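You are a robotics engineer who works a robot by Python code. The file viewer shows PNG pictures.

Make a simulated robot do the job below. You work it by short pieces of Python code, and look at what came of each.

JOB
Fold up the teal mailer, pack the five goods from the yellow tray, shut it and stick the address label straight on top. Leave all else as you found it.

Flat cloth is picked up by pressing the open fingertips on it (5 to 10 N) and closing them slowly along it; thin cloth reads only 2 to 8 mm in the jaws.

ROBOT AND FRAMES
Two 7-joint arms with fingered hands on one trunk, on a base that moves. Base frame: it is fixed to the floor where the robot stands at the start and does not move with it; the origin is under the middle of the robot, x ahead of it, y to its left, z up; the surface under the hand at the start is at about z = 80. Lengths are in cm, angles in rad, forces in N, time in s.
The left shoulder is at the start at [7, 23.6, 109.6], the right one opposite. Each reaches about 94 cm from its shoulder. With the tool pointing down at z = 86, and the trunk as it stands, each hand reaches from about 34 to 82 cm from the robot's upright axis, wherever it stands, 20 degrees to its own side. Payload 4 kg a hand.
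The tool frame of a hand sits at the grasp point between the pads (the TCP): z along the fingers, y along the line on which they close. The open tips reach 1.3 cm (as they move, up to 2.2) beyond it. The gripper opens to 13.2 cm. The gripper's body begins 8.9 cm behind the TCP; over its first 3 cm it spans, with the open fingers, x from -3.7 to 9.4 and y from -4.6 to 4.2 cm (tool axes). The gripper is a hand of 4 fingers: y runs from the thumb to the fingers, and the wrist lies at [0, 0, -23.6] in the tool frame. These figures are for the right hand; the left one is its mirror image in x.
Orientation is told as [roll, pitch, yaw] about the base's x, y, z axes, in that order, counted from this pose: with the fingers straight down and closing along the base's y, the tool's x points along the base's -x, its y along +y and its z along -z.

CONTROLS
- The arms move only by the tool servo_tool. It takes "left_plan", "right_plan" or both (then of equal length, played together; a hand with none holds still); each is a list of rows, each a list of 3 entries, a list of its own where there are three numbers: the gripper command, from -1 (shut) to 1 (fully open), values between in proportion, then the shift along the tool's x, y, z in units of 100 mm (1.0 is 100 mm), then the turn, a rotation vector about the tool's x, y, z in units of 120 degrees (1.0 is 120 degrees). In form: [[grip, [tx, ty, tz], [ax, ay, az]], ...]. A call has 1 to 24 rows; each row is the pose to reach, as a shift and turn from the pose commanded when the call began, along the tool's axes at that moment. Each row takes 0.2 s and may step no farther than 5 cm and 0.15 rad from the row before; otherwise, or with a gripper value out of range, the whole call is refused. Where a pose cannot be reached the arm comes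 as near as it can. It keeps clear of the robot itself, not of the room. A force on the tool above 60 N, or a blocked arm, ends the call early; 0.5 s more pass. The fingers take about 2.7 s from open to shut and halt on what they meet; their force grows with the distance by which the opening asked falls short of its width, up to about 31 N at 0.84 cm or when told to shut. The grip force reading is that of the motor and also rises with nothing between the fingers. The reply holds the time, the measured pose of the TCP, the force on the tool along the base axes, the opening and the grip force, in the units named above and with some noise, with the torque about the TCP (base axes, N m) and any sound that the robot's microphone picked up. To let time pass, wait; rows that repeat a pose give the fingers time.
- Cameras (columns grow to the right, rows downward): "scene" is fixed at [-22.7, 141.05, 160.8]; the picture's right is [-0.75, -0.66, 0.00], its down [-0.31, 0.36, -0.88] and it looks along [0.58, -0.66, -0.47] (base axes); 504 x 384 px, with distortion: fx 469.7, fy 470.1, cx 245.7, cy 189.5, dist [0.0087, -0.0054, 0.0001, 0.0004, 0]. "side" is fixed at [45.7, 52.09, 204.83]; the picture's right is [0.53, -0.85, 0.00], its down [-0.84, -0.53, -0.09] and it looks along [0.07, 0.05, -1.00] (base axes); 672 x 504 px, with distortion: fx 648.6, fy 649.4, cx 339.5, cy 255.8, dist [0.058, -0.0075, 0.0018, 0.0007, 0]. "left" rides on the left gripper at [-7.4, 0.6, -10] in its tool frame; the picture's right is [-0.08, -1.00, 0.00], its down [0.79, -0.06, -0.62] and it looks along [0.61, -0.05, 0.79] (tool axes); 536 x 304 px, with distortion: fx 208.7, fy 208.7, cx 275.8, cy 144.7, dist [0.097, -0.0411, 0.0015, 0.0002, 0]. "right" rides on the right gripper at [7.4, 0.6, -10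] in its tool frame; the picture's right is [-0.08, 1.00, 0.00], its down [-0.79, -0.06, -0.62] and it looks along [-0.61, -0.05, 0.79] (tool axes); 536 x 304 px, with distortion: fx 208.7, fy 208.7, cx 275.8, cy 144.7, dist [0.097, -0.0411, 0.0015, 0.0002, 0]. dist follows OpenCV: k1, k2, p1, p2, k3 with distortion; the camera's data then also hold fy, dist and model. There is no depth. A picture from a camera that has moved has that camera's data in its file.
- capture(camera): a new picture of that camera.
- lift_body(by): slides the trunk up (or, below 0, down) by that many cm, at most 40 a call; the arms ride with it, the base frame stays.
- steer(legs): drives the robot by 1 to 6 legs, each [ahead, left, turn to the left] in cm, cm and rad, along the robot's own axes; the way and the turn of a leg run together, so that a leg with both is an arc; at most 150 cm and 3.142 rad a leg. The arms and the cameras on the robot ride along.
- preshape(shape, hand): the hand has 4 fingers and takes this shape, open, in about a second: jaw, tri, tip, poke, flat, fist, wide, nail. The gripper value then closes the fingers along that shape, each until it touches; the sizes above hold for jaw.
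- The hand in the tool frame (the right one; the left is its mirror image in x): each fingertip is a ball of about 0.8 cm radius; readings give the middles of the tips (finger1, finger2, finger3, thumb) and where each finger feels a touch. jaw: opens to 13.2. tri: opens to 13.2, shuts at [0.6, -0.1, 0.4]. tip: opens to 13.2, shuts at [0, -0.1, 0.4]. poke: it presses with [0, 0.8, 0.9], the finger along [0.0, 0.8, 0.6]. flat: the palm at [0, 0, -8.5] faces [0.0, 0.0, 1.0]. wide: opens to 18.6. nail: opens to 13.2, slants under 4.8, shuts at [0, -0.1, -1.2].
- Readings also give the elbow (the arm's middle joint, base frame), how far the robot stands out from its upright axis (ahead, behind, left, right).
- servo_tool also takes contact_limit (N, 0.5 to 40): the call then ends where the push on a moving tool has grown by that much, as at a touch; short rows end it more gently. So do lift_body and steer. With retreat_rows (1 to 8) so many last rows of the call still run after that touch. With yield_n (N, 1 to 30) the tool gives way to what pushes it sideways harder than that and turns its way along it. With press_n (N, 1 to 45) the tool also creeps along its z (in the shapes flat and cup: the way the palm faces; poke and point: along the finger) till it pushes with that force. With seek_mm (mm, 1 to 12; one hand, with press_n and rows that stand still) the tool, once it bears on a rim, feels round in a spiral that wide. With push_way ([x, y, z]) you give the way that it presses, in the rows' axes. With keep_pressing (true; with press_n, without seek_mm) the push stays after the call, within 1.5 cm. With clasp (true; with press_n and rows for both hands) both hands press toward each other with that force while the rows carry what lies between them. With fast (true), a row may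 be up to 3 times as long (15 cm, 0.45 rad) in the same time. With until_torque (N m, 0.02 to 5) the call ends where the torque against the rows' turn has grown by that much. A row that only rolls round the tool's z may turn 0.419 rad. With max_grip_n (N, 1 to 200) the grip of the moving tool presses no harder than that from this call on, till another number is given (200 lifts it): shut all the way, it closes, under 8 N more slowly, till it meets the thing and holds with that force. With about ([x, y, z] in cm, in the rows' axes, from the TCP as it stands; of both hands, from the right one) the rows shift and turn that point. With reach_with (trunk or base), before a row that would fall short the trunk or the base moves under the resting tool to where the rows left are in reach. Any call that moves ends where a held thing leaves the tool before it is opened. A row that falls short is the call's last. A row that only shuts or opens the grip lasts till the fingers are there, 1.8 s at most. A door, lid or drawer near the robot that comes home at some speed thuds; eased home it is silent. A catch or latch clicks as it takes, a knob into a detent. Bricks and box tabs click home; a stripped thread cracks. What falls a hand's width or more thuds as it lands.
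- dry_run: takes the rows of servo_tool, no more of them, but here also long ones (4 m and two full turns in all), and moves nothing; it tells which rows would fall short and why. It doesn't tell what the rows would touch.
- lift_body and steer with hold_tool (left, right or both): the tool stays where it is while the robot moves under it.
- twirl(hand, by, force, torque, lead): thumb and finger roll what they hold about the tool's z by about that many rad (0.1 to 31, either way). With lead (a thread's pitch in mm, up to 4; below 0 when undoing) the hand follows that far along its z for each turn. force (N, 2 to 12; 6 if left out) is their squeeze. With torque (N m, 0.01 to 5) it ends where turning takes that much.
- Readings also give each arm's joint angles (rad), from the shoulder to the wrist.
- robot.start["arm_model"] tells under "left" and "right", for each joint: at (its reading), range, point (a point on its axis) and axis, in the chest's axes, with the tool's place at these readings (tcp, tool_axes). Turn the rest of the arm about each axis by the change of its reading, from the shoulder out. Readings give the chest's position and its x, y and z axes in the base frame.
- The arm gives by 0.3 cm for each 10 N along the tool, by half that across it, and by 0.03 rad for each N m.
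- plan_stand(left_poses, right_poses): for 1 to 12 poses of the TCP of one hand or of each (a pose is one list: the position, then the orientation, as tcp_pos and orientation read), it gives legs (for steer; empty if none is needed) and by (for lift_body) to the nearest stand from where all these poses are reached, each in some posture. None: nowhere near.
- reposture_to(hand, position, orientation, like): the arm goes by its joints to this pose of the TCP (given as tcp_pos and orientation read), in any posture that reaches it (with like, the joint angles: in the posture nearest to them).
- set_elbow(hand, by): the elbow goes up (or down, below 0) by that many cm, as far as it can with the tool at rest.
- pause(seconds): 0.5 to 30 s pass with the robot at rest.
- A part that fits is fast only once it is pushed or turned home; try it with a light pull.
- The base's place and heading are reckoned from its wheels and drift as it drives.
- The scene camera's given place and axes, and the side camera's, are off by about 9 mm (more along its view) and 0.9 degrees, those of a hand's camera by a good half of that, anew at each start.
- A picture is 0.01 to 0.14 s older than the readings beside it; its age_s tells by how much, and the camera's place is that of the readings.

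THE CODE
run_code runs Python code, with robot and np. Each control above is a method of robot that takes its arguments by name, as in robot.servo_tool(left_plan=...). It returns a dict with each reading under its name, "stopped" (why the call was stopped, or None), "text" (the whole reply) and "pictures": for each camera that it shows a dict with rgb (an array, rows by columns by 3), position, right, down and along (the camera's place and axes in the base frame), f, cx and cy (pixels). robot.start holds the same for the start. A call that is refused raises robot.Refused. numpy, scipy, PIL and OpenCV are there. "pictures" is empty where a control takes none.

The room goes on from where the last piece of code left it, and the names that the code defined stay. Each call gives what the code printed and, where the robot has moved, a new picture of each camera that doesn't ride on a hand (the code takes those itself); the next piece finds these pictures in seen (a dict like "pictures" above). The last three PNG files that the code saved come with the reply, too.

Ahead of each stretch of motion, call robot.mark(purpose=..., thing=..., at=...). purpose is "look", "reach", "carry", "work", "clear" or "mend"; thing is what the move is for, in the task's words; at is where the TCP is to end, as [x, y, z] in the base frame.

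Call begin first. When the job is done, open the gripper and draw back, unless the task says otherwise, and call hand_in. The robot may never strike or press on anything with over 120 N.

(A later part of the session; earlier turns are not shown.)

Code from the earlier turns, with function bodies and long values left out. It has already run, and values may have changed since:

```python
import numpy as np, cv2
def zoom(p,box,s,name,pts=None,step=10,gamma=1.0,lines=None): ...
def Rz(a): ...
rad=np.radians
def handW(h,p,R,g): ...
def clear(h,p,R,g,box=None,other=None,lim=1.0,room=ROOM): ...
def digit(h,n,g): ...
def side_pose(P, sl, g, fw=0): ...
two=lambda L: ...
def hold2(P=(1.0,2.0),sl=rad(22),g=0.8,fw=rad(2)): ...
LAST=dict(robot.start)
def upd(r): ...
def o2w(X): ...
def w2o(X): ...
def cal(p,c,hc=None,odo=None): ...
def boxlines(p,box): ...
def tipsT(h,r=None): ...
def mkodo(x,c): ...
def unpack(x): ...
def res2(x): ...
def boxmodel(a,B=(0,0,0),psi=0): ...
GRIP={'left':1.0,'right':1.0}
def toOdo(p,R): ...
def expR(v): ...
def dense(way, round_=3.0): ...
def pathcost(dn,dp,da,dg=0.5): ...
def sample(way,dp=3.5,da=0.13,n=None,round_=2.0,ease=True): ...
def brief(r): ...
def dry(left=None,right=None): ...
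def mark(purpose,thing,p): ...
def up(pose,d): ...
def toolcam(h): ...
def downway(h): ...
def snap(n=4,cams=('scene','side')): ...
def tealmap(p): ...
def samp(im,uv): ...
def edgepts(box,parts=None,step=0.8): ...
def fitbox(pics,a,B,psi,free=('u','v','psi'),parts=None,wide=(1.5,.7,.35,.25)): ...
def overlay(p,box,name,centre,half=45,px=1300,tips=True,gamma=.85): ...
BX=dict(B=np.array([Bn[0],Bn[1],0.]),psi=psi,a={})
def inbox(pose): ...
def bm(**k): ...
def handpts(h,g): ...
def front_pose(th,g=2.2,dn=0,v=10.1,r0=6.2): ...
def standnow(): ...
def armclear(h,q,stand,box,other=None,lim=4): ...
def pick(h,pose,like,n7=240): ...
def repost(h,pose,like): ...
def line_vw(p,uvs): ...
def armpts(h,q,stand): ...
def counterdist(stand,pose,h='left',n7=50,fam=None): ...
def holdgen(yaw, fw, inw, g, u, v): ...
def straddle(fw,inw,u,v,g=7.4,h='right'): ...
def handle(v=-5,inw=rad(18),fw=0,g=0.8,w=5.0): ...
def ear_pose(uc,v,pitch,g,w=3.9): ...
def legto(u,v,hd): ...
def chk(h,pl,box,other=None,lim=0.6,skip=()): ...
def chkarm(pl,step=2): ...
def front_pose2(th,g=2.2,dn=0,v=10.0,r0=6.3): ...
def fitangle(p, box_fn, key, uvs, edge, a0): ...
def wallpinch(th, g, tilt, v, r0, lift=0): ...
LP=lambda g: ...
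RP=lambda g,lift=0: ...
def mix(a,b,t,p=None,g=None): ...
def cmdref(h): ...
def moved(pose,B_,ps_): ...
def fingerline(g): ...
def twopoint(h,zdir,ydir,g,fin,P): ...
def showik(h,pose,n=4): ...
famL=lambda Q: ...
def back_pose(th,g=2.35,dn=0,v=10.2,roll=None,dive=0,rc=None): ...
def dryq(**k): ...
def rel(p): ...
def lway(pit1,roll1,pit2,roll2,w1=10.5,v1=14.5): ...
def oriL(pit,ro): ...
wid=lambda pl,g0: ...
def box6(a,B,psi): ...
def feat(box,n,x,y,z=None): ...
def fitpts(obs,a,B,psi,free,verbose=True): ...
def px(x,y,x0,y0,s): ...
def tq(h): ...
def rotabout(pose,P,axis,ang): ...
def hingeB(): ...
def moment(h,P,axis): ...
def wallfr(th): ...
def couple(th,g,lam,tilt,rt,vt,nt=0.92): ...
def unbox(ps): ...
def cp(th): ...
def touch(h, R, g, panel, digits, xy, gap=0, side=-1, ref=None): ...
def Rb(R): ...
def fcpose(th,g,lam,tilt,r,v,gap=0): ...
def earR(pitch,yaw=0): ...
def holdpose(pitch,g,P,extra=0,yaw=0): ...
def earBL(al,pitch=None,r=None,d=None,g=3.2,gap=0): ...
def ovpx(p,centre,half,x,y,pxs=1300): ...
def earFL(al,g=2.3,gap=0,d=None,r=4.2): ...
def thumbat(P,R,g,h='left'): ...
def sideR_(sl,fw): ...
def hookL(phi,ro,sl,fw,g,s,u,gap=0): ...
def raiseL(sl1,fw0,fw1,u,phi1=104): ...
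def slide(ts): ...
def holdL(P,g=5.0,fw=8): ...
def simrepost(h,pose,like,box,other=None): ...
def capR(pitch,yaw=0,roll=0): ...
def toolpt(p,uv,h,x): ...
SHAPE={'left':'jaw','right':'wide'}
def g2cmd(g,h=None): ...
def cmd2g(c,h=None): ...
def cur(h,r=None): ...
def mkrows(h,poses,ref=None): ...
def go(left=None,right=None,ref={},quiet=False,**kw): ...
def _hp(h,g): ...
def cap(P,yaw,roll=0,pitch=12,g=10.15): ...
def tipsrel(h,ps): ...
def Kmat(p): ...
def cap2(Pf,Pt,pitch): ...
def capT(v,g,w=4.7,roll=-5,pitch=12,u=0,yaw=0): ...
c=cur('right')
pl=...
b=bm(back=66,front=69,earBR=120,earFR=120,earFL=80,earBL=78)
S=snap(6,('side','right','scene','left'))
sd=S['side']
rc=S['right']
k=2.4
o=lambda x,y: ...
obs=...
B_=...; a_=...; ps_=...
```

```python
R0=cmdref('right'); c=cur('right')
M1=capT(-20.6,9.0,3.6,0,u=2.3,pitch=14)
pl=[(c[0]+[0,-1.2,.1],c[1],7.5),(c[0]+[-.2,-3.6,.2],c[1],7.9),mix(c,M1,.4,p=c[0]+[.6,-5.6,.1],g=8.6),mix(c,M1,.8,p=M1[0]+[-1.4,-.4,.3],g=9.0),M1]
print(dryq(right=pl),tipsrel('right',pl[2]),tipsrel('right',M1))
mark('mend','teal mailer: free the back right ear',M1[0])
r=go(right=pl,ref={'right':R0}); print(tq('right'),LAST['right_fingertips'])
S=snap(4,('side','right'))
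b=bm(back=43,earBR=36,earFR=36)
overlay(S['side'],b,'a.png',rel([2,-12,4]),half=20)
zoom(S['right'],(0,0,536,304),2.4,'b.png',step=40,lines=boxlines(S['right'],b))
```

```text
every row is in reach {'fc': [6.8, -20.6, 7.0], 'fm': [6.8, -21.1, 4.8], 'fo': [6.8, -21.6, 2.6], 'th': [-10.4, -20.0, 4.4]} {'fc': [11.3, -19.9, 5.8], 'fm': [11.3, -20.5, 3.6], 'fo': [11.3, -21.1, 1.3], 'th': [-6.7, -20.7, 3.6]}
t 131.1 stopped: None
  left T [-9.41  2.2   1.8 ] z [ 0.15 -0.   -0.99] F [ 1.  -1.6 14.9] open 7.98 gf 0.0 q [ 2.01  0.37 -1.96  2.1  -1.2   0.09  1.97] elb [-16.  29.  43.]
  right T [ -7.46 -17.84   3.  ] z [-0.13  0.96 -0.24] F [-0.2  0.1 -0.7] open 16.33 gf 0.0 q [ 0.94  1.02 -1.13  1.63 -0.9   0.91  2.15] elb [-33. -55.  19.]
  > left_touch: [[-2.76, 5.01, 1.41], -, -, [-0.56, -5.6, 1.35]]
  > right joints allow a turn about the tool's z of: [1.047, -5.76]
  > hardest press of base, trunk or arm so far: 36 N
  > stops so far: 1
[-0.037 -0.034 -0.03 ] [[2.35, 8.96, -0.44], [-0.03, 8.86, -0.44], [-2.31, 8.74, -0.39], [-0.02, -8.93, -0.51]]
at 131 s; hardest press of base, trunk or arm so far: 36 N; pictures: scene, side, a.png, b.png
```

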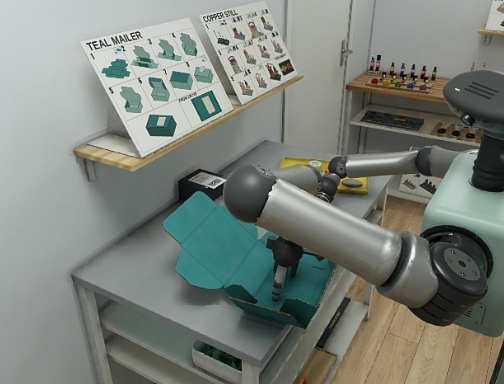

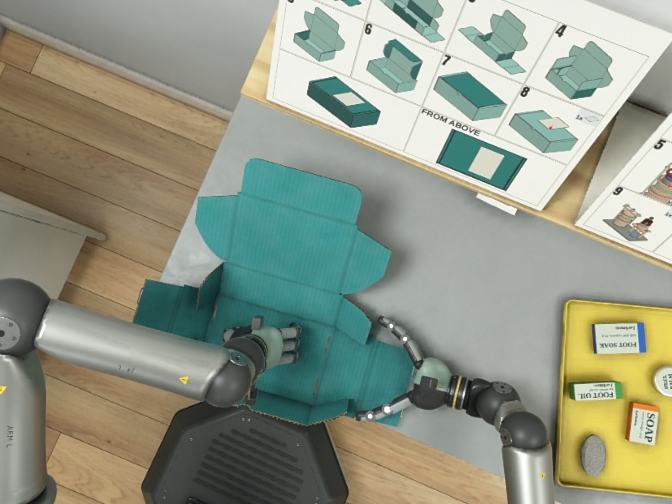

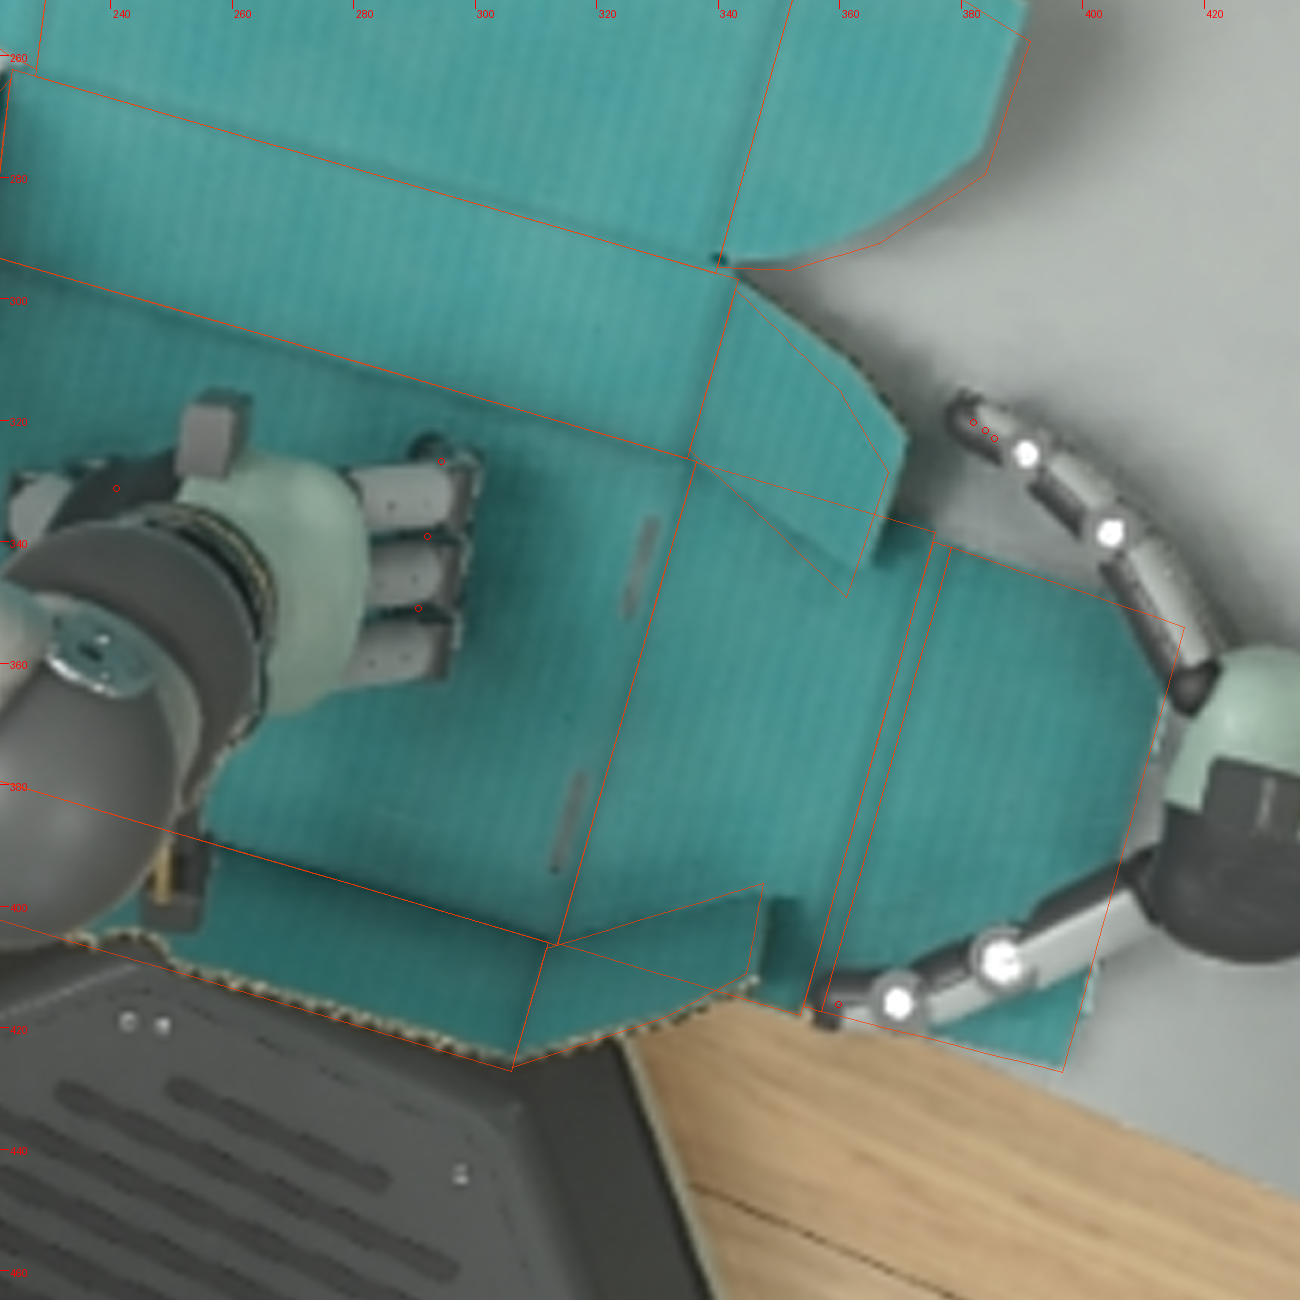

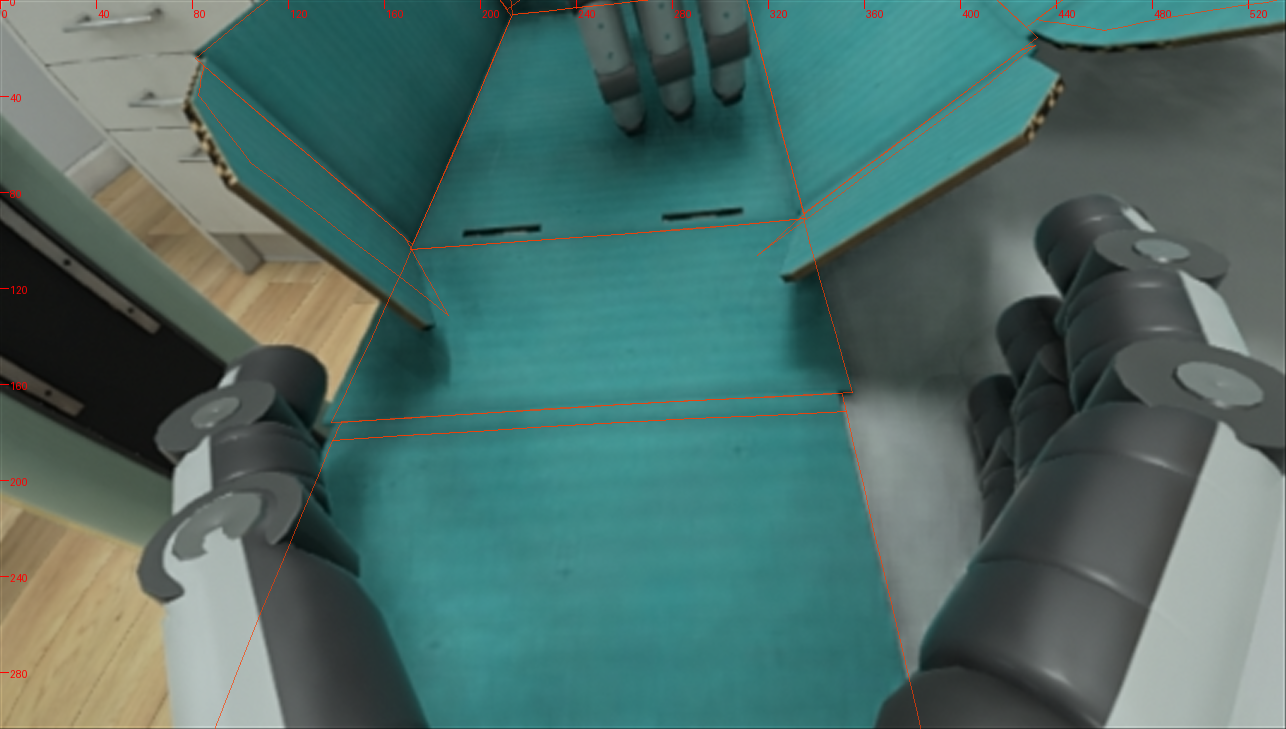

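```python
rc=S['right']; k=2.4
obs=[(rc,('floor',-4.06,-11.2),(502/k,231/k)),(rc,('floor',4.06,-11.2),(703/k,214/k)),(rc,('sideR',7.7,-19.62),(853/k,393/k)),(rc,('front',-15.38,-11.48,.1),(197/k,55/k)),
(rc,('earFR',-13.68,-18.7,.1),(230/k,183/k)),(rc,('earFR',-8.15,-18.7,.1),(430/k,327/k)),(rc,('earBR',8.15,-18.7,.1),(785/k,278/k)),(rc,('earBR',13.68,-18.7,.1),(1027/k,137/k)),(rc,('earBR',14.9,-16.2,.1),(1060/k,82/k)),(rc,('lid',15.55,-10.75),(1031/k,33/k))]
a_,B_,ps_=fitpts(obs,dict(BX['a'],back=40,earBR=25,earFR=32),BX['B'],BX['psi'],['u','v','psi','front','back','earBR','earFR'])
BX['B']=B_; BX['psi']=ps_; BX['a']=a_
G9=9.4
k2=cap([15.9,-18.6,3.3],17,13,16,G9); k3=cap([15.5,-12.6,3.2],22,15,16,G9); k33=cap([13.0,-12.4,3.3],22.5,10,16,G9); k36=cap([10.8,-12.3,3.4],23,2,16,G9); k4=cap([9.15,-12.2,3.5],22.5,-5.5,16,G9)
for k_,th in ((k2,40),(k3,40),(k33,50),(k36,68),(k4,88)): print(tipsrel('right',k_),clear('right',*k_,bm(back=th),handW('left',*cur('left')),lim=.7))
pl=sample([cur('right'),k2,k3],dp=3.0,round_=1.5)+[mix(k3,k33,.45),k33,k36,mix(k36,k4,.75),k4]; print(len(pl),dryq(right=pl)); chk('right',pl[:-5],bm(),lim=.6)
print(clear('left',*cur('left'),{k_:v for k_,v in bm(back=92,front=92).items() if k_!='floor'},lim=1.2,room={}))
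```

```text
{'u': -11.94, 'v': 1.6, 'psi': 6.08, 'front': 69.78, 'back': 39.49, 'earBR': 28.01, 'earFR': 30.71}
[[0.5, -0.1], [0.8, 0.6], [-1.0, -1.0], [0.1, 0.2], [-0.2, -0.6], [0.3, 1.4], [0.1, 1.4], [-0.4, -0.3], [1.1, -0.8], [-0.7, 1.6]]
{'fc': [16.2, -17.9, 5.5], 'fm': [15.9, -18.6, 3.3], 'fo': [15.6, -19.3, 1.1], 'th': [-1.9, -23.1, 7.4]} [(0.3, 'foT', 'table'), (0.6, 'fo', 'table')]
{'fc': [15.8, -11.8, 5.3], 'fm': [15.5, -12.6, 3.2], 'fo': [15.2, -13.4, 1.1], 'th': [-1.8, -18.4, 7.9]} [(-0.7, 'fc', 'dustR'), (0.3, 'fcT', 'dustR'), (0.3, 'foT', 'table'), (0.5, 'fo', 'table'), (0.7, 'fcT', 'lid')]
{'fc': [13.1, -11.7, 5.5], 'fm': [13.0, -12.4, 3.3], 'fo': [12.9, -13.1, 1.1], 'th': [-4.4, -18.9, 6.5]} [(-0.2, 'fcT', 'back'), (-0.2, 'fcT', 'earBR'), (-0.1, 'fc', 'earBR'), (0.0, 'fc', 'back'), (-0.0, 'fc', 'dustR'), (0.1, 'fcT', 'dustR'), (0.3, 'fcT', 'lid'), (0.3, 'foT', 'table'), (0.5, 'fo', 'table')]
{'fc': [10.6, -11.7, 5.6], 'fm': [10.8, -12.3, 3.4], 'fo': [11.0, -12.9, 1.2], 'th': [-6.5, -19.7, 4.1]} [(-0.3, 'fcT', 'back'), (-0.3, 'fcT', 'earBR'), (-0.1, 'fc', 'earBR'), (0.1, 'fc', 'back'), (0.4, 'foT', 'table'), (0.5, 'fo', 'table')]
{'fc': [8.7, -11.7, 5.7], 'fm': [9.2, -12.2, 3.5], 'fo': [9.6, -12.7, 1.3], 'th': [-7.9, -20.0, 1.8]} [(-0.1, 'fcT', 'back'), (-0.1, 'fcT', 'earBR'), (-0.0, 'pod', 'innerR'), (0.1, 'fc', 'earBR'), (0.2, 'fc', 'back'), (0.2, 'pod', 'table'), (0.5, 'foT', 'table'), (0.6, 'fmT', 'back'), (0.6, 'fmT', 'earBR'), (0.6, 'fo', 'table')]
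10 every row is in reach
right 5 rows; near: [(-0.7, 4, 'fc', 'dustR'), (0.0, 0, 'foT', 'table'), (0.2, 0, 'fo', 'table'), (0.2, 3, 'fcT', 'dustR')]
[(1.1, 'pod', 'lid')]
at 131 s; hardest press of base, trunk or arm so far: 36 N; pictures: scene, side
```

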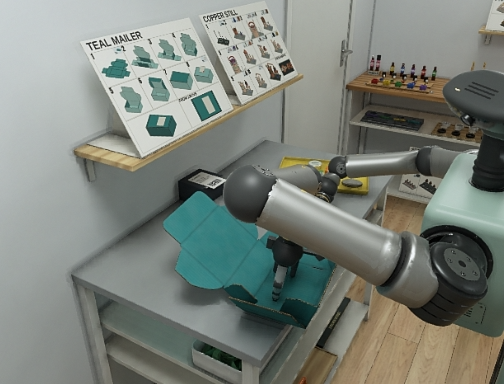

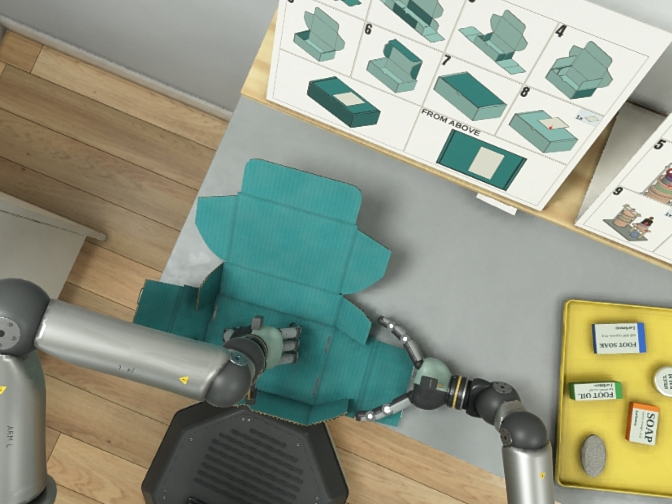

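```python
names=[n for n,v in list(globals().items()) if callable(v) and hasattr(v,'__code__')]
print()
print(BX)
print(SHAPE, GRIP)
for h in ('left','right'):
    p,R,g=cur(h); print(h,p.round(2),g); print(R.round(3))
print(len(pl))
for p,R,g in pl: print(p.round(2),rel(p).round(2),g)
```

```text
save (img, name, scale=1, crop=None) | avg (c, n=8) | K (p) | Rc (p) | proj (p, X) | ray (p, uv) | back (p, uv, z) | tri (obs) | topview (p, z, xr, yr, s=10, grid=5) | zoom (p, box, s, name, pts=None, step=10, gamma=1.0, lines=None) | least_squares (fun, x0, jac='2-point', bounds=(-inf, inf), method='trf', ftol=1e-08, xtol=1e-08, gtol=1e-08, x_scale=None, loss='linear', f_scale=1.0, diff_step=None, tr_solver=None, tr_options=None, jac_sparsity=None, max_nfev=None, verbose=0, args=(), kwargs=None, callback=None, workers=None) | ori2R (o) | R2ori (R) | zs (o, s) | sA (u, v) | sC (u, v) | dA (u, v) | dB (u, v) | dC (u, v) | lB (u, v) | rr (u, v) | tipsW (r, h) | adj (p, x) | cal (p, c, hc=None, odo=None) | W (u, v=None, w=None) | T (X) | tview (p, w, ur, vr, s=10, grid=5, gamma=1) | sD (u, v) | dpix (u, v) | camtool (h) | onx (p, uv, x) | rodr (a, t) | fk (h, q) | nrm (a) | frame (z, y=None, x=None) | Rz (a) | Ry (a) | Rx (a) | logR (R) | ik (h, p, R, q0, it=40, pull=0.05) | margin (h, q) | ikall (h, p, R, n=12) | toChest (stand, p, R) | fromChest (stand, P) | backpose (t, B=array([-12.,  17.,   0.])) | frontpose (t, B=array([-12.,  17.,   0.])) | sidepose (sg, p, sl, B=array([-12.,  17.,   0.])) | earpose (sg, v, B=array([-12.,  17.,   0.])) | track (h, stand, poses, q0) | o (x, y) | plane (p, a, b) | isect (pl1, pl2, z) | geo (h) | brentq (f, a, b, args=(), xtol=2e-12, rtol=np.float64(8.881784197001252e-16), maxiter=100, full_output=False, disp=True) | ik_all (h, p, R, n7=48) |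 interp (poses, dp=4, da=0.25) | bestpath (h, stand, poses, jump=0.75, n7=60, vmax=62, verbose=False) | boxed (poses, B, psi) | backp (t, roll) | slantR (fw, inw, sg=1) | famOK (Q) | marg (h, stand, p, R) | H (R=array([[1., 0., 0.],
       [0., 1., 0.],
       [0., 0., 1.]]), t=(0, 0, 0)) | hinge (pt, ax, a) | boxmodel (a, B=(0, 0, 0), psi=0) | polyW (M, poly) | dpanel (M, poly, X) | dbox (X, lo, hi) | tipz (g) | g2cmd (g, h=None) | fingerline (g) | handpts (h, g) | handW (h, p, R, g) | clear (h, p, R, g, box=None, other=None, lim=1.0, room={'table': ((-16.35, -86, -3), (43.5, 25.7, 0)), 'shelf': ((23.4, -100, 31.3), (44, 16.8, 70)), 'printer': ((31.7, -33.7, 0), (43, -21.8, 7.1)), 'counter': ((-150, 64.0, -80), (-5.0, 130, 10.8)), 'stove': ((-60, 85, 0), (-10, 130, 30))}) | digit (h, n, g) | place (h, n, P, R, g) | back_pose (th, g=2.35, dn=0, v=10.2, roll=None, dive=0, rc=None) | front_pose (th, g=2.2, dn=0, v=10.1, r0=6.2) | hold_pose (sl, g=5.2, P=(1.0, -1.5, 0)) | sh (pose, B, psi=0) | mir (pose) | side_pose (P, sl, g, fw=0) | two (L) | holdL (P, g=5.0, fw=8) | hold1 (sl=np.float64(0.7155849933176751), yaw=np.float64(0.5235987755982988), g=4.0, P=(0.3, -1.5, 0)) | hold2 (P=(1.0, 2.0), sl=np.float64(0.3839724354387525), g=0.8, fw=np.float64(0.03490658503988659)) | upd (r) | legto (u, v, hd) | o2w (X) | w2o (X) | boxlines (p, box) | tipsT (h, r=None) | r28 (u, v) | l25 (u, v) | s5 (u, v) | a6 (u, v) | b6 (u, v) | mkodo (x, c) | unpack (x) | res2 (x) | cmd2g (c, h=None) | cur (h, r=None) | toOdo (p, R) | expR (v) | dense (way, round_=3.0) | pathcost (dn, dp, da, dg=0.5) | sample (way, dp=3.5, da=0.13, n=None, round_=2.0, ease=True) | mkrows (h, poses, ref=None) | brief (r) | go (left=None, right=None, ref={}, quiet=False, **kw) | dry (left=None, right=None) | mark (purpose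, thing, p) | up (pose, d) | toolcam (h) | downway (h) | snap (n=4, cams=('scene', 'side')) | tealmap (p) | samp (im, uv) | edgepts (box, parts=None, step=0.8) | fitbox (pics, a, B, psi, free=('u', 'v', 'psi'), parts=None, wide=(1.5, 0.7, 0.35, 0.25)) | overlay (p, box, name, centre, half=45, px=1300, tips=True, gamma=0.85) | inbox (pose) | bm (**k) | _hp (h, g) | standnow () | armpts (h, q, stand) | armclear (h, q, stand, box, other=None, lim=4) | pick (h, pose, like, n7=240) | repost (h, pose, like) | line_vw (p, uvs) | counterdist (stand, pose, h='left', n7=50, fam=None) | holdgen (yaw, fw, inw, g, u, v) | straddle (fw, inw, u, v, g=7.4, h='right') | handle (v=-5, inw=np.float64(0.3141592653589793), fw=0, g=0.8, w=5.0) | ear_pose (uc, v, pitch, g, w=3.9) | famL (Q) | chk (h, pl, box, other=None, lim=0.6, skip=()) | chkarm (pl, step=2) | front_pose2 (th, g=2.2, dn=0, v=10.0, r0=6.3) | fitangle (p, box_fn, key, uvs, edge, a0) | wallpinch (th, g, tilt, v, r0, lift=0) | LP (g) | RP (g, lift=0) | mix (a, b, t, p=None, g=None) | cmdref (h) | moved (pose, B_, ps_) | twopoint (h, zdir, ydir, g, fin, P) | showik (h, pose, n=4) | dryq (**k) | rel (p) | lway (pit1, roll1, pit2, roll2, w1=10.5, v1=14.5) | oriL (pit, ro) | wid (pl, g0) | f (X) | box6 (a, B, psi) | feat (box, n, x, y, z=None) | fitpts (obs, a, B, psi, free, verbose=True) | px (x, y, x0, y0, s) | tq (h) | rotabout (pose, P, axis, ang) | hingeB () | moment (h, P, axis) | wallfr (th) | couple (th, g, lam, tilt, rt, vt, nt=0.92) | unbox (ps) | cp (th) | touch (h, R, g, panel, digits, xy, gap=0, side=-1, ref=None) | Rb (R) | fcpose (th, g, lam, tilt, r, v, gap=0) | earR (pitch, yaw=0) | holdpose (pitch, g, P, extra=0, yaw=0) | earBL (al, pitch=None, r=None, d=None, g=3.2, gap=0) | ovpx (p, centre, half, x, y, pxs=1300)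 | earFL (al, g=2.3, gap=0, d=None, r=4.2) | thumbat (P, R, g, h='left') | sideR_ (sl, fw) | hookL (phi, ro, sl, fw, g, s, u, gap=0) | raiseL (sl1, fw0, fw1, u, phi1=104) | slide (ts) | simrepost (h, pose, like, box, other=None) | capR (pitch, yaw=0, roll=0) | toolpt (p, uv, h, x) | _hp_jaw (h, g) | cap (P, yaw, roll=0, pitch=12, g=10.15) | tipsrel (h, ps) | Kmat (p) | cap2 (Pf, Pt, pitch) | capT (v, g, w=4.7, roll=-5, pitch=12, u=0, yaw=0) | 
{'B': array([-11.941,   1.599,   0.   ]), 'psi': np.float64(0.10612403136124653), 'a': {'front': np.float64(69.77936099249393), 'back': np.float64(39.48723911391309), 'lid': 0, 'earBL': 76, 'earFL': 80, 'sideL': 48, 'rollL': 6, 'earBR': np.float64(28.005840822857753), 'earFR': np.float64(30.709256345389257)}}
{'left': 'jaw', 'right': 'wide'} {'left': 0.21212121212121215, 'right': 0.7540106951871657}
left [-9.41  2.2   1.8 ] 4.8
[[ 0.961  0.232  0.153]
 [ 0.235 -0.972 -0.002]
 [ 0.148  0.038 -0.988]]
right [ -7.46 -17.84   3.  ] 9.0
[[-0.011  0.992 -0.128]
 [ 0.241  0.127  0.962]
 [ 0.97  -0.02  -0.241]]
10
[ -6.51 -17.79   3.46] [-16.53 -16.78   3.46] 9.086276762805875
[ -4.63 -17.69   4.38] [-14.67 -16.49   4.38] 9.258830288417364
[ -3.27 -16.73   5.14] [-13.42 -15.39   5.14] 9.4
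[ -3.64 -13.81   5.28] [-14.1  -12.52   5.28] 9.4
[ -3.85 -12.35   5.34] [-14.46 -11.09   5.34] 9.4
[ -4.99 -12.54   5.03] [-15.58 -11.39   5.03] 9.400000000000002
[ -6.38 -12.77   4.67] [-16.94 -11.77   4.67] 9.4
[ -8.5  -13.36   3.51] [-18.97 -12.58   3.51] 9.4
[ -9.61 -13.57   2.7 ] [-20.06 -12.91   2.7 ] 9.4
[ -9.99 -13.64   2.43] [-20.43 -13.02   2.43] 9.4
at 131 s; hardest press of base, trunk or arm so far: 36 N; pictures: none, as the robot has not moved
```

```python
for k in ('k2','k3','k33','k36','k4'):
    ps=globals()[k]; print(k,ps[0].round(2),ps[2]); 
    try: tipsrel('right',ps)
    except Exception as e: print(e)
S=snap(4,('scene','side','right'))
c=BX['B']+[3,0,3]
overlay(S['side'],bm(),'a.png',c,36); overlay(S['scene'],bm(),'b.png',c,36)
zoom(S['right'],(0,0,536,304),2.4,'c.png',lines=boxlines(S['right'],bm()),step=20)
```

```text
k2 [ -3.09 -17.62   5.13] 9.4
k3 [ -3.85 -12.35   5.34] 9.4
k33 [ -6.38 -12.77   4.67] 9.4
k36 [ -8.5  -13.36   3.51] 9.4
k4 [ -9.99 -13.64   2.43] 9.4
at 131 s; hardest press of base, trunk or arm so far: 36 N; pictures: a.png, b.png, c.png
```

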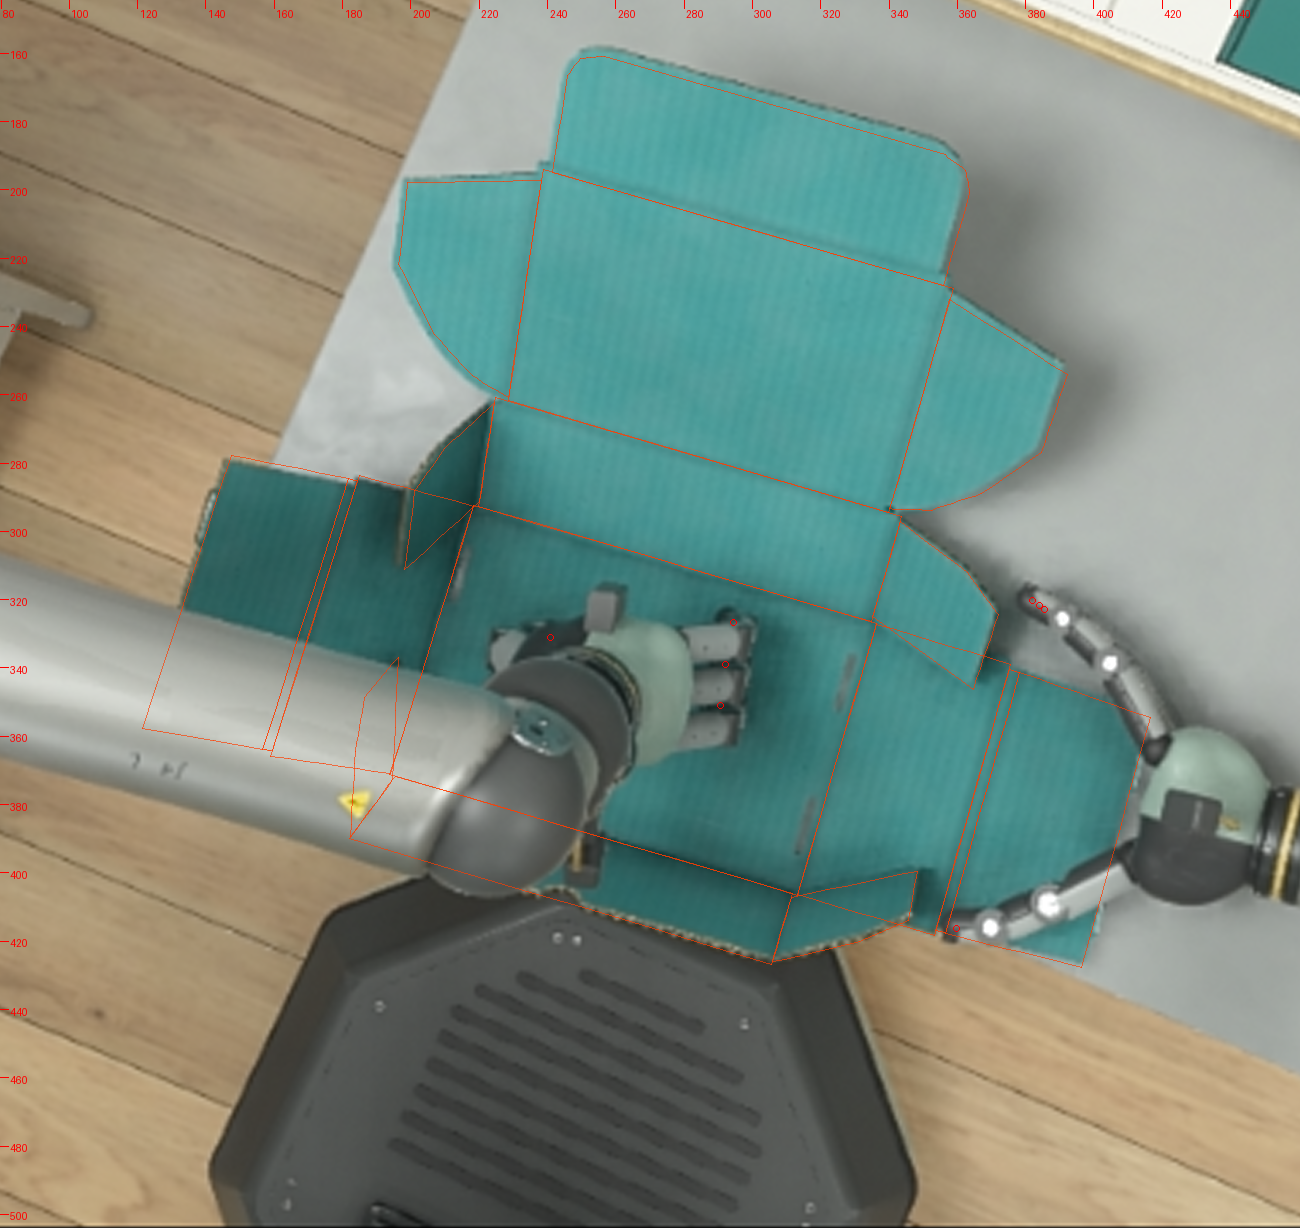

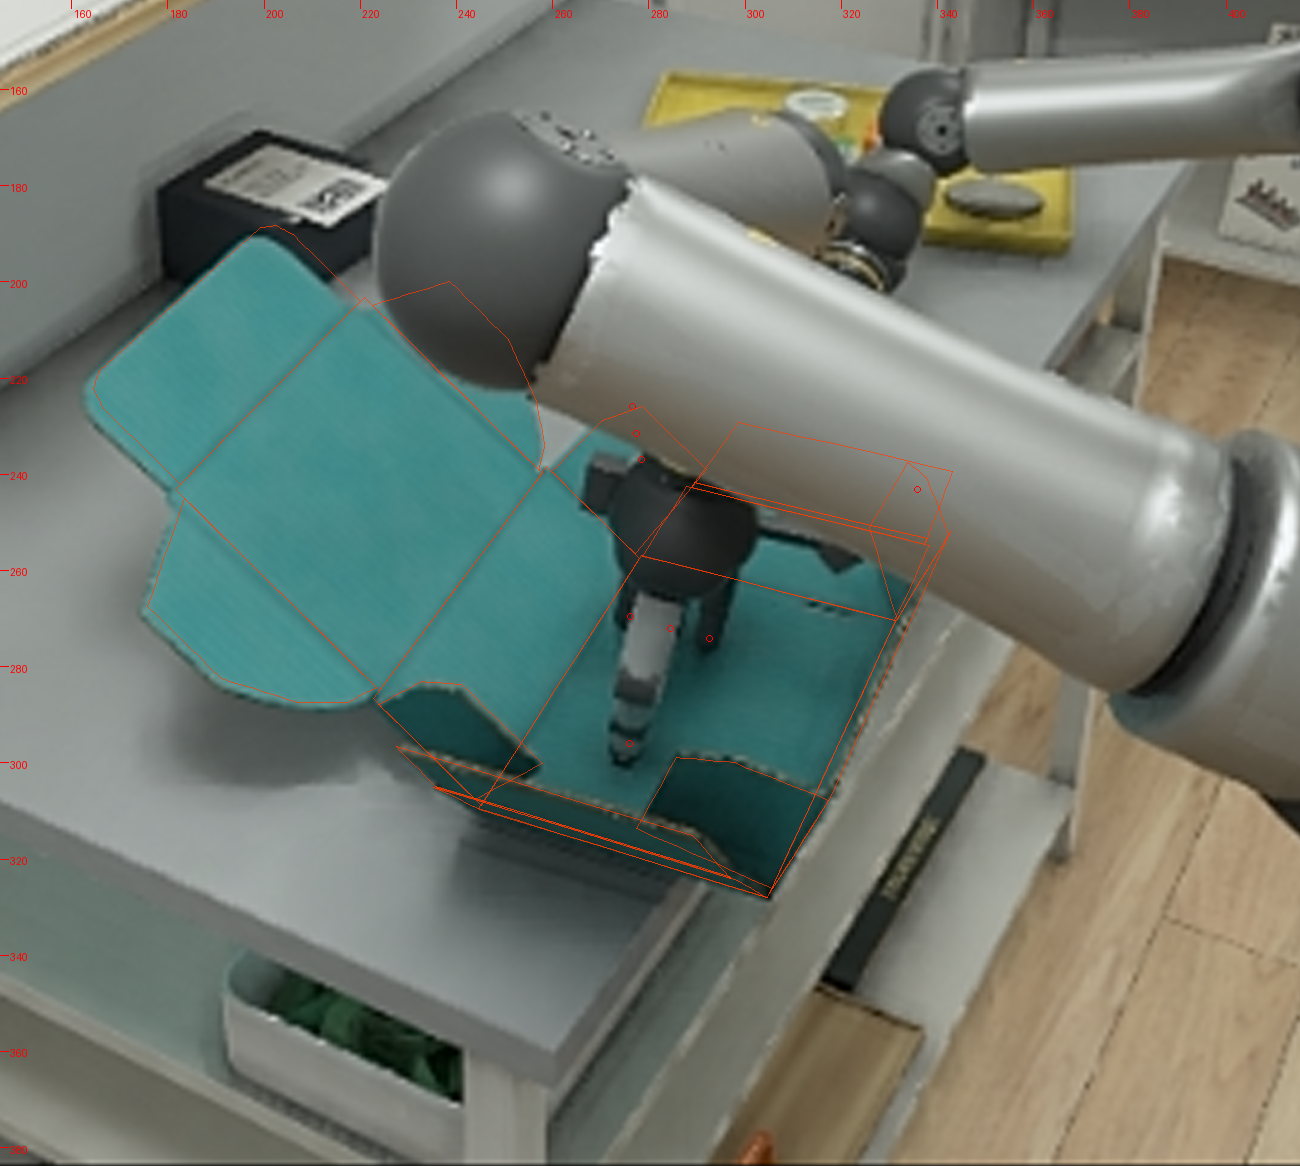

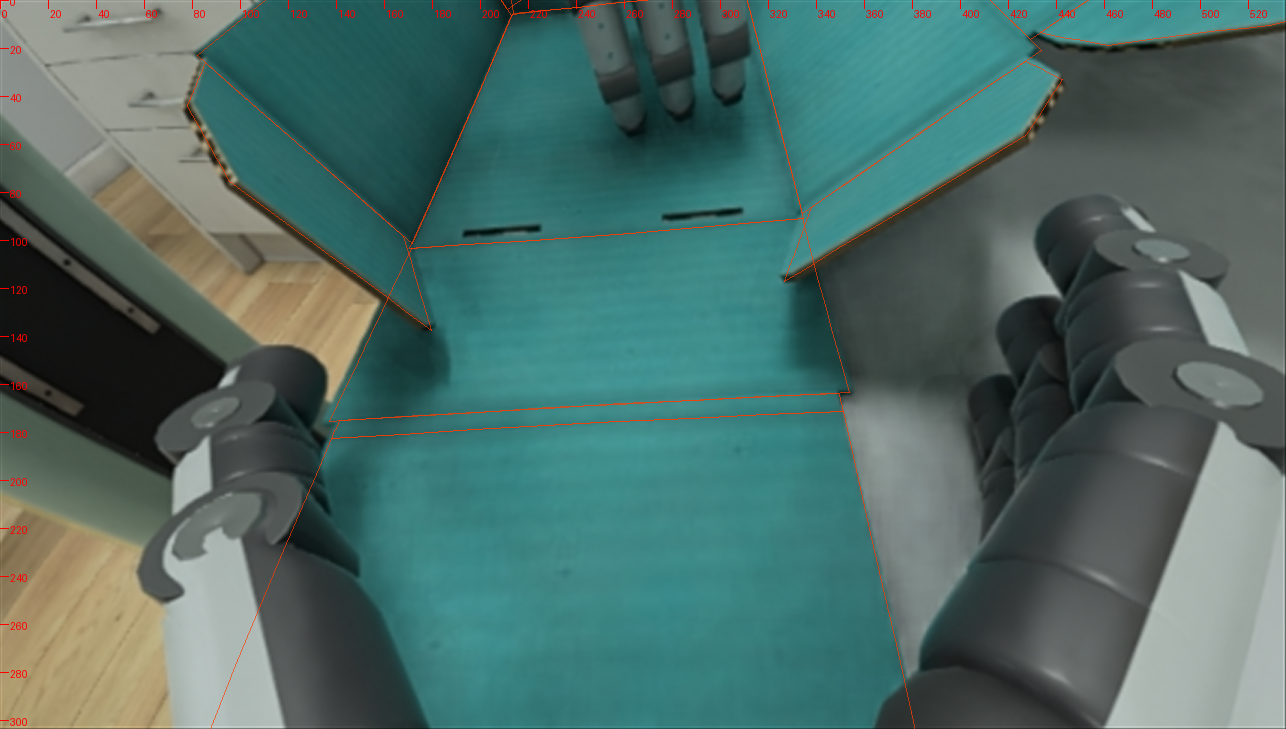

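```python
print('now',tipsrel('right',cur('right')))
for k in ('k2','k3','k33','k36','k4'):
    ps=globals()[k]; print(k,tipsrel('right',ps), (Rz(-BX['psi'])@ps[1][:,2]).round(2))
for i,ps in enumerate(pl): print(i,tipsrel('right',ps), clear('right',*ps,bm(),None,0.4)[:5])
print(LAST['text'])
```

```text
now {'fc': [11.4, -19.5, 5.2], 'fm': [11.4, -20.1, 2.9], 'fo': [11.4, -20.6, 0.7], 'th': [-6.6, -20.7, 3.4]}
k2 {'fc': [16.2, -17.9, 5.5], 'fm': [15.9, -18.6, 3.3], 'fo': [15.6, -19.3, 1.1], 'th': [-1.9, -23.1, 7.4]} [-0.28  0.92 -0.28]
k3 {'fc': [15.8, -11.8, 5.3], 'fm': [15.5, -12.6, 3.2], 'fo': [15.2, -13.4, 1.1], 'th': [-1.8, -18.4, 7.9]} [-0.36  0.89 -0.28]
k33 {'fc': [13.1, -11.7, 5.5], 'fm': [13.0, -12.4, 3.3], 'fo': [12.9, -13.1, 1.1], 'th': [-4.4, -18.9, 6.5]} [-0.37  0.89 -0.28]
k36 {'fc': [10.6, -11.7, 5.6], 'fm': [10.8, -12.3, 3.4], 'fo': [11.0, -12.9, 1.2], 'th': [-6.5, -19.7, 4.1]} [-0.38  0.88 -0.28]
k4 {'fc': [8.7, -11.7, 5.7], 'fm': [9.2, -12.2, 3.5], 'fo': [9.6, -12.7, 1.3], 'th': [-7.9, -20.0, 1.8]} [-0.37  0.89 -0.28]
0 {'fc': [12.5, -19.2, 5.3], 'fm': [12.4, -19.8, 3.0], 'fo': [12.3, -20.4, 0.8], 'th': [-5.7, -21.2, 4.2]} [(0.0, 'foT', 'table'), (0.2, 'fo', 'table')]
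1 {'fc': [14.6, -18.5, 5.4], 'fm': [14.4, -19.1, 3.2], 'fo': [14.2, -19.8, 1.0], 'th': [-3.7, -22.2, 6.0]} [(0.2, 'foT', 'table'), (0.4, 'fo', 'table')]
2 {'fc': [16.1, -16.9, 5.4], 'fm': [15.8, -17.6, 3.3], 'fo': [15.5, -18.3, 1.1], 'th': [-1.9, -22.3, 7.5]} [(0.3, 'foT', 'table')]
3 {'fc': [15.9, -13.5, 5.4], 'fm': [15.6, -14.3, 3.2], 'fo': [15.3, -15.0, 1.1], 'th': [-1.8, -19.7, 7.8]} [(-0.2, 'fc', 'dustR'), (0.2, 'fcT', 'dustR'), (0.3, 'foT', 'table')]
4 {'fc': [15.8, -11.8, 5.3], 'fm': [15.5, -12.6, 3.2], 'fo': [15.2, -13.4, 1.1], 'th': [-1.8, -18.4, 7.9]} [(-0.7, 'fc', 'dustR'), (0.2, 'fcT', 'dustR'), (0.3, 'foT', 'table')]
5 {'fc': [14.6, -11.7, 5.4], 'fm': [14.4, -12.5, 3.2], 'fo': [14.1, -13.3, 1.1], 'th': [-3.0, -18.6, 7.3]} [(-0.9, 'fc', 'dustR'), (-0.6, 'fcT', 'dustR'), (0.0, 'fcT', 'back'), (0.1, 'fcT', 'lid'), (0.3, 'foT', 'table')]
6 {'fc': [13.1, -11.7, 5.5], 'fm': [13.0, -12.4, 3.3], 'fo': [12.9, -13.1, 1.1], 'th': [-4.4, -18.9, 6.5]} [(-0.5, 'fc', 'earBR'), (-0.3, 'fcT', 'earBR'), (-0.2, 'fcT', 'back'), (0.1, 'fcT', 'dustR'), (0.3, 'fcT', 'lid')]
7 {'fc': [10.6, -11.7, 5.6], 'fm': [10.8, -12.3, 3.4], 'fo': [11.0, -12.9, 1.2], 'th': [-6.5, -19.7, 4.1]} [(-0.9, 'fm', 'earBR'), (-0.8, 'fmT', 'earBR'), (-0.1, 'fc', 'earBR'), (0.1, 'fmT', 'back'), (0.4, 'foT', 'table')]
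8 {'fc': [9.2, -11.7, 5.7], 'fm': [9.6, -12.2, 3.5], 'fo': [10.0, -12.7, 1.3], 'th': [-7.5, -20.0, 2.4]} [(-1.1, 'fm', 'earBR'), (0.0, 'fmT', 'earBR'), (0.1, 'foT', 'earBR'), (0.2, 'pod', 'innerR'), (0.3, 'fo', 'earBR')]
9 {'fc': [8.7, -11.7, 5.7], 'fm': [9.2, -12.2, 3.5], 'fo': [9.6, -12.7, 1.3], 'th': [-7.9, -20.0, 1.8]} [(-1.1, 'fm', 'earBR'), (-0.1, 'foT', 'earBR'), (0.0, 'fo', 'earBR'), (-0.0, 'pod', 'innerR'), (0.2, 'pod', 'table')]
clock: 131.1
left_tcp_pos: [35.18, 60.6, 81.8]
left_orientation: [0.038, 0.149, -2.726]
left_force: [1.3, -1.4, 14.9]
left_still pressing with: 18
left_torque: [0.06, 0.23, 0.0]
left_grip_width: 7.98
left_gripper_force: 0.0
left_shape: jaw
left_fingertips: [[-2.28, 4.85, 0.49], [-0.01, 4.77, 0.6], [2.35, 4.86, 0.64], [-0.01, -5.03, 0.34]]
left_touch: [[-2.76, 5.01, 1.41], -, -, [-0.56, -5.6, 1.35]]
left_joint angles: [2.007, 0.374, -1.963, 2.098, -1.196, 0.086, 1.97]
left_elbow: [23.88, 85.95, 122.88]
right_tcp_pos: [40.6, 41.21, 83.0]
right_orientation: [-0.083, 1.327, -1.349]
right_force: [-0.2, 0.1, -0.7]
right_torque: [-0.03, -0.04, -0.03]
right_grip_width: 16.33
right_gripper_force: 0.0
right_shape: wide
right_fingertips: [[2.35, 8.96, -0.44], [-0.03, 8.86, -0.44], [-2.31, 8.74, -0.39], [-0.02, -8.93, -0.51]]
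right_joint angles: [0.941, 1.018, -1.127, 1.632, -0.899, 0.906, 2.154]
right_elbow: [21.77, -0.29, 98.8]
right joints allow a turn about the tool's z of: [1.047, -5.76]
trunk travel left (down, up): [-57.6, 36.4]
robot x, y, heading: [-9.45, 47.56, 0.133]
stands out: [58.5, 28.8, 40.4, 59.6]
chest position: [-9.03, 47.58, 109.54]
chest axes: [[0.9912, 0.1326, -0.0024], [-0.1326, 0.9912, 0.0013], [0.0026, -0.001, 1.0]]
hardest press of base, trunk or arm so far: 36 N
stops so far: 1
at 131 s; hardest press of base, trunk or arm so far: 36 N; pictures: none, as the robot has not moved
```

```python
k2u=up(k2,0.25); k3u=up(k3,rel([0.2,0.2,0.05])-BX['B'])
p1=sample([up(cur('right'),0.15),k2u,k3u],dp=3.0,da=0.12,round_=1.5)
chk('right',p1,bm()); print(dryq(right=p1))
mark('reach','back wall of the teal mailer',p1[-1][0])
r=go(right=p1)
S=snap(3,('scene','side','right'))
c=BX['B']+[3,0,3]
overlay(S['side'],bm(),'a.png',c,36)
zoom(S['right'],(0,0,536,304),2.4,'c.png',lines=boxlines(S['right'],bm()),step=20)
print(tipsrel('right',cur('right')))
```

```text
right 6 rows; near: [(-0.9, 5, 'fc', 'dustR'), (0.2, 0, 'foT', 'table'), (0.3, 0, 'fo', 'table'), (0.3, 4, 'fcT', 'dustR'), (0.6, 5, 'fcT', 'lid')]
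every row is in reach
t 132.8 stopped: None
  left T [-9.43  2.26  1.83] z [ 0.15 -0.01 -0.99] F [ 0.8  0.1 18.6] open 7.9 gf 0.0 q [ 2.01  0.38 -1.96  2.1  -1.2   0.09  1.97] elb [-16.  29.  43.]
  right T [ -3.78 -12.24   5.57] z [-0.45  0.85 -0.27] F [-0.8 -0.6 -0.2] open 17.05 gf 0.0 q [ 1.46  0.57 -1.7   1.14 -1.21  1.28  1.99] elb [-20. -44.  26.]
  > left_touch: [[-2.8, 4.85, 1.36], -, -, [-0.58, -5.58, 1.25]]
  > right_touch: [[3.04, 7.38, -4.33], -, -, -]
  > right joints allow a turn about the tool's z of: [1.222, -6.283]
  > hardest press of base, trunk or arm so far: 36 N
  > stops so far: 1
{'fc': [15.9, -11.7, 5.6], 'fm': [15.6, -12.5, 3.4], 'fo': [15.3, -13.3, 1.3], 'th': [-1.7, -18.3, 8.2]}
at 133 s; hardest press of base, trunk or arm so far: 36 N; pictures: scene, side, a.png, c.png
```

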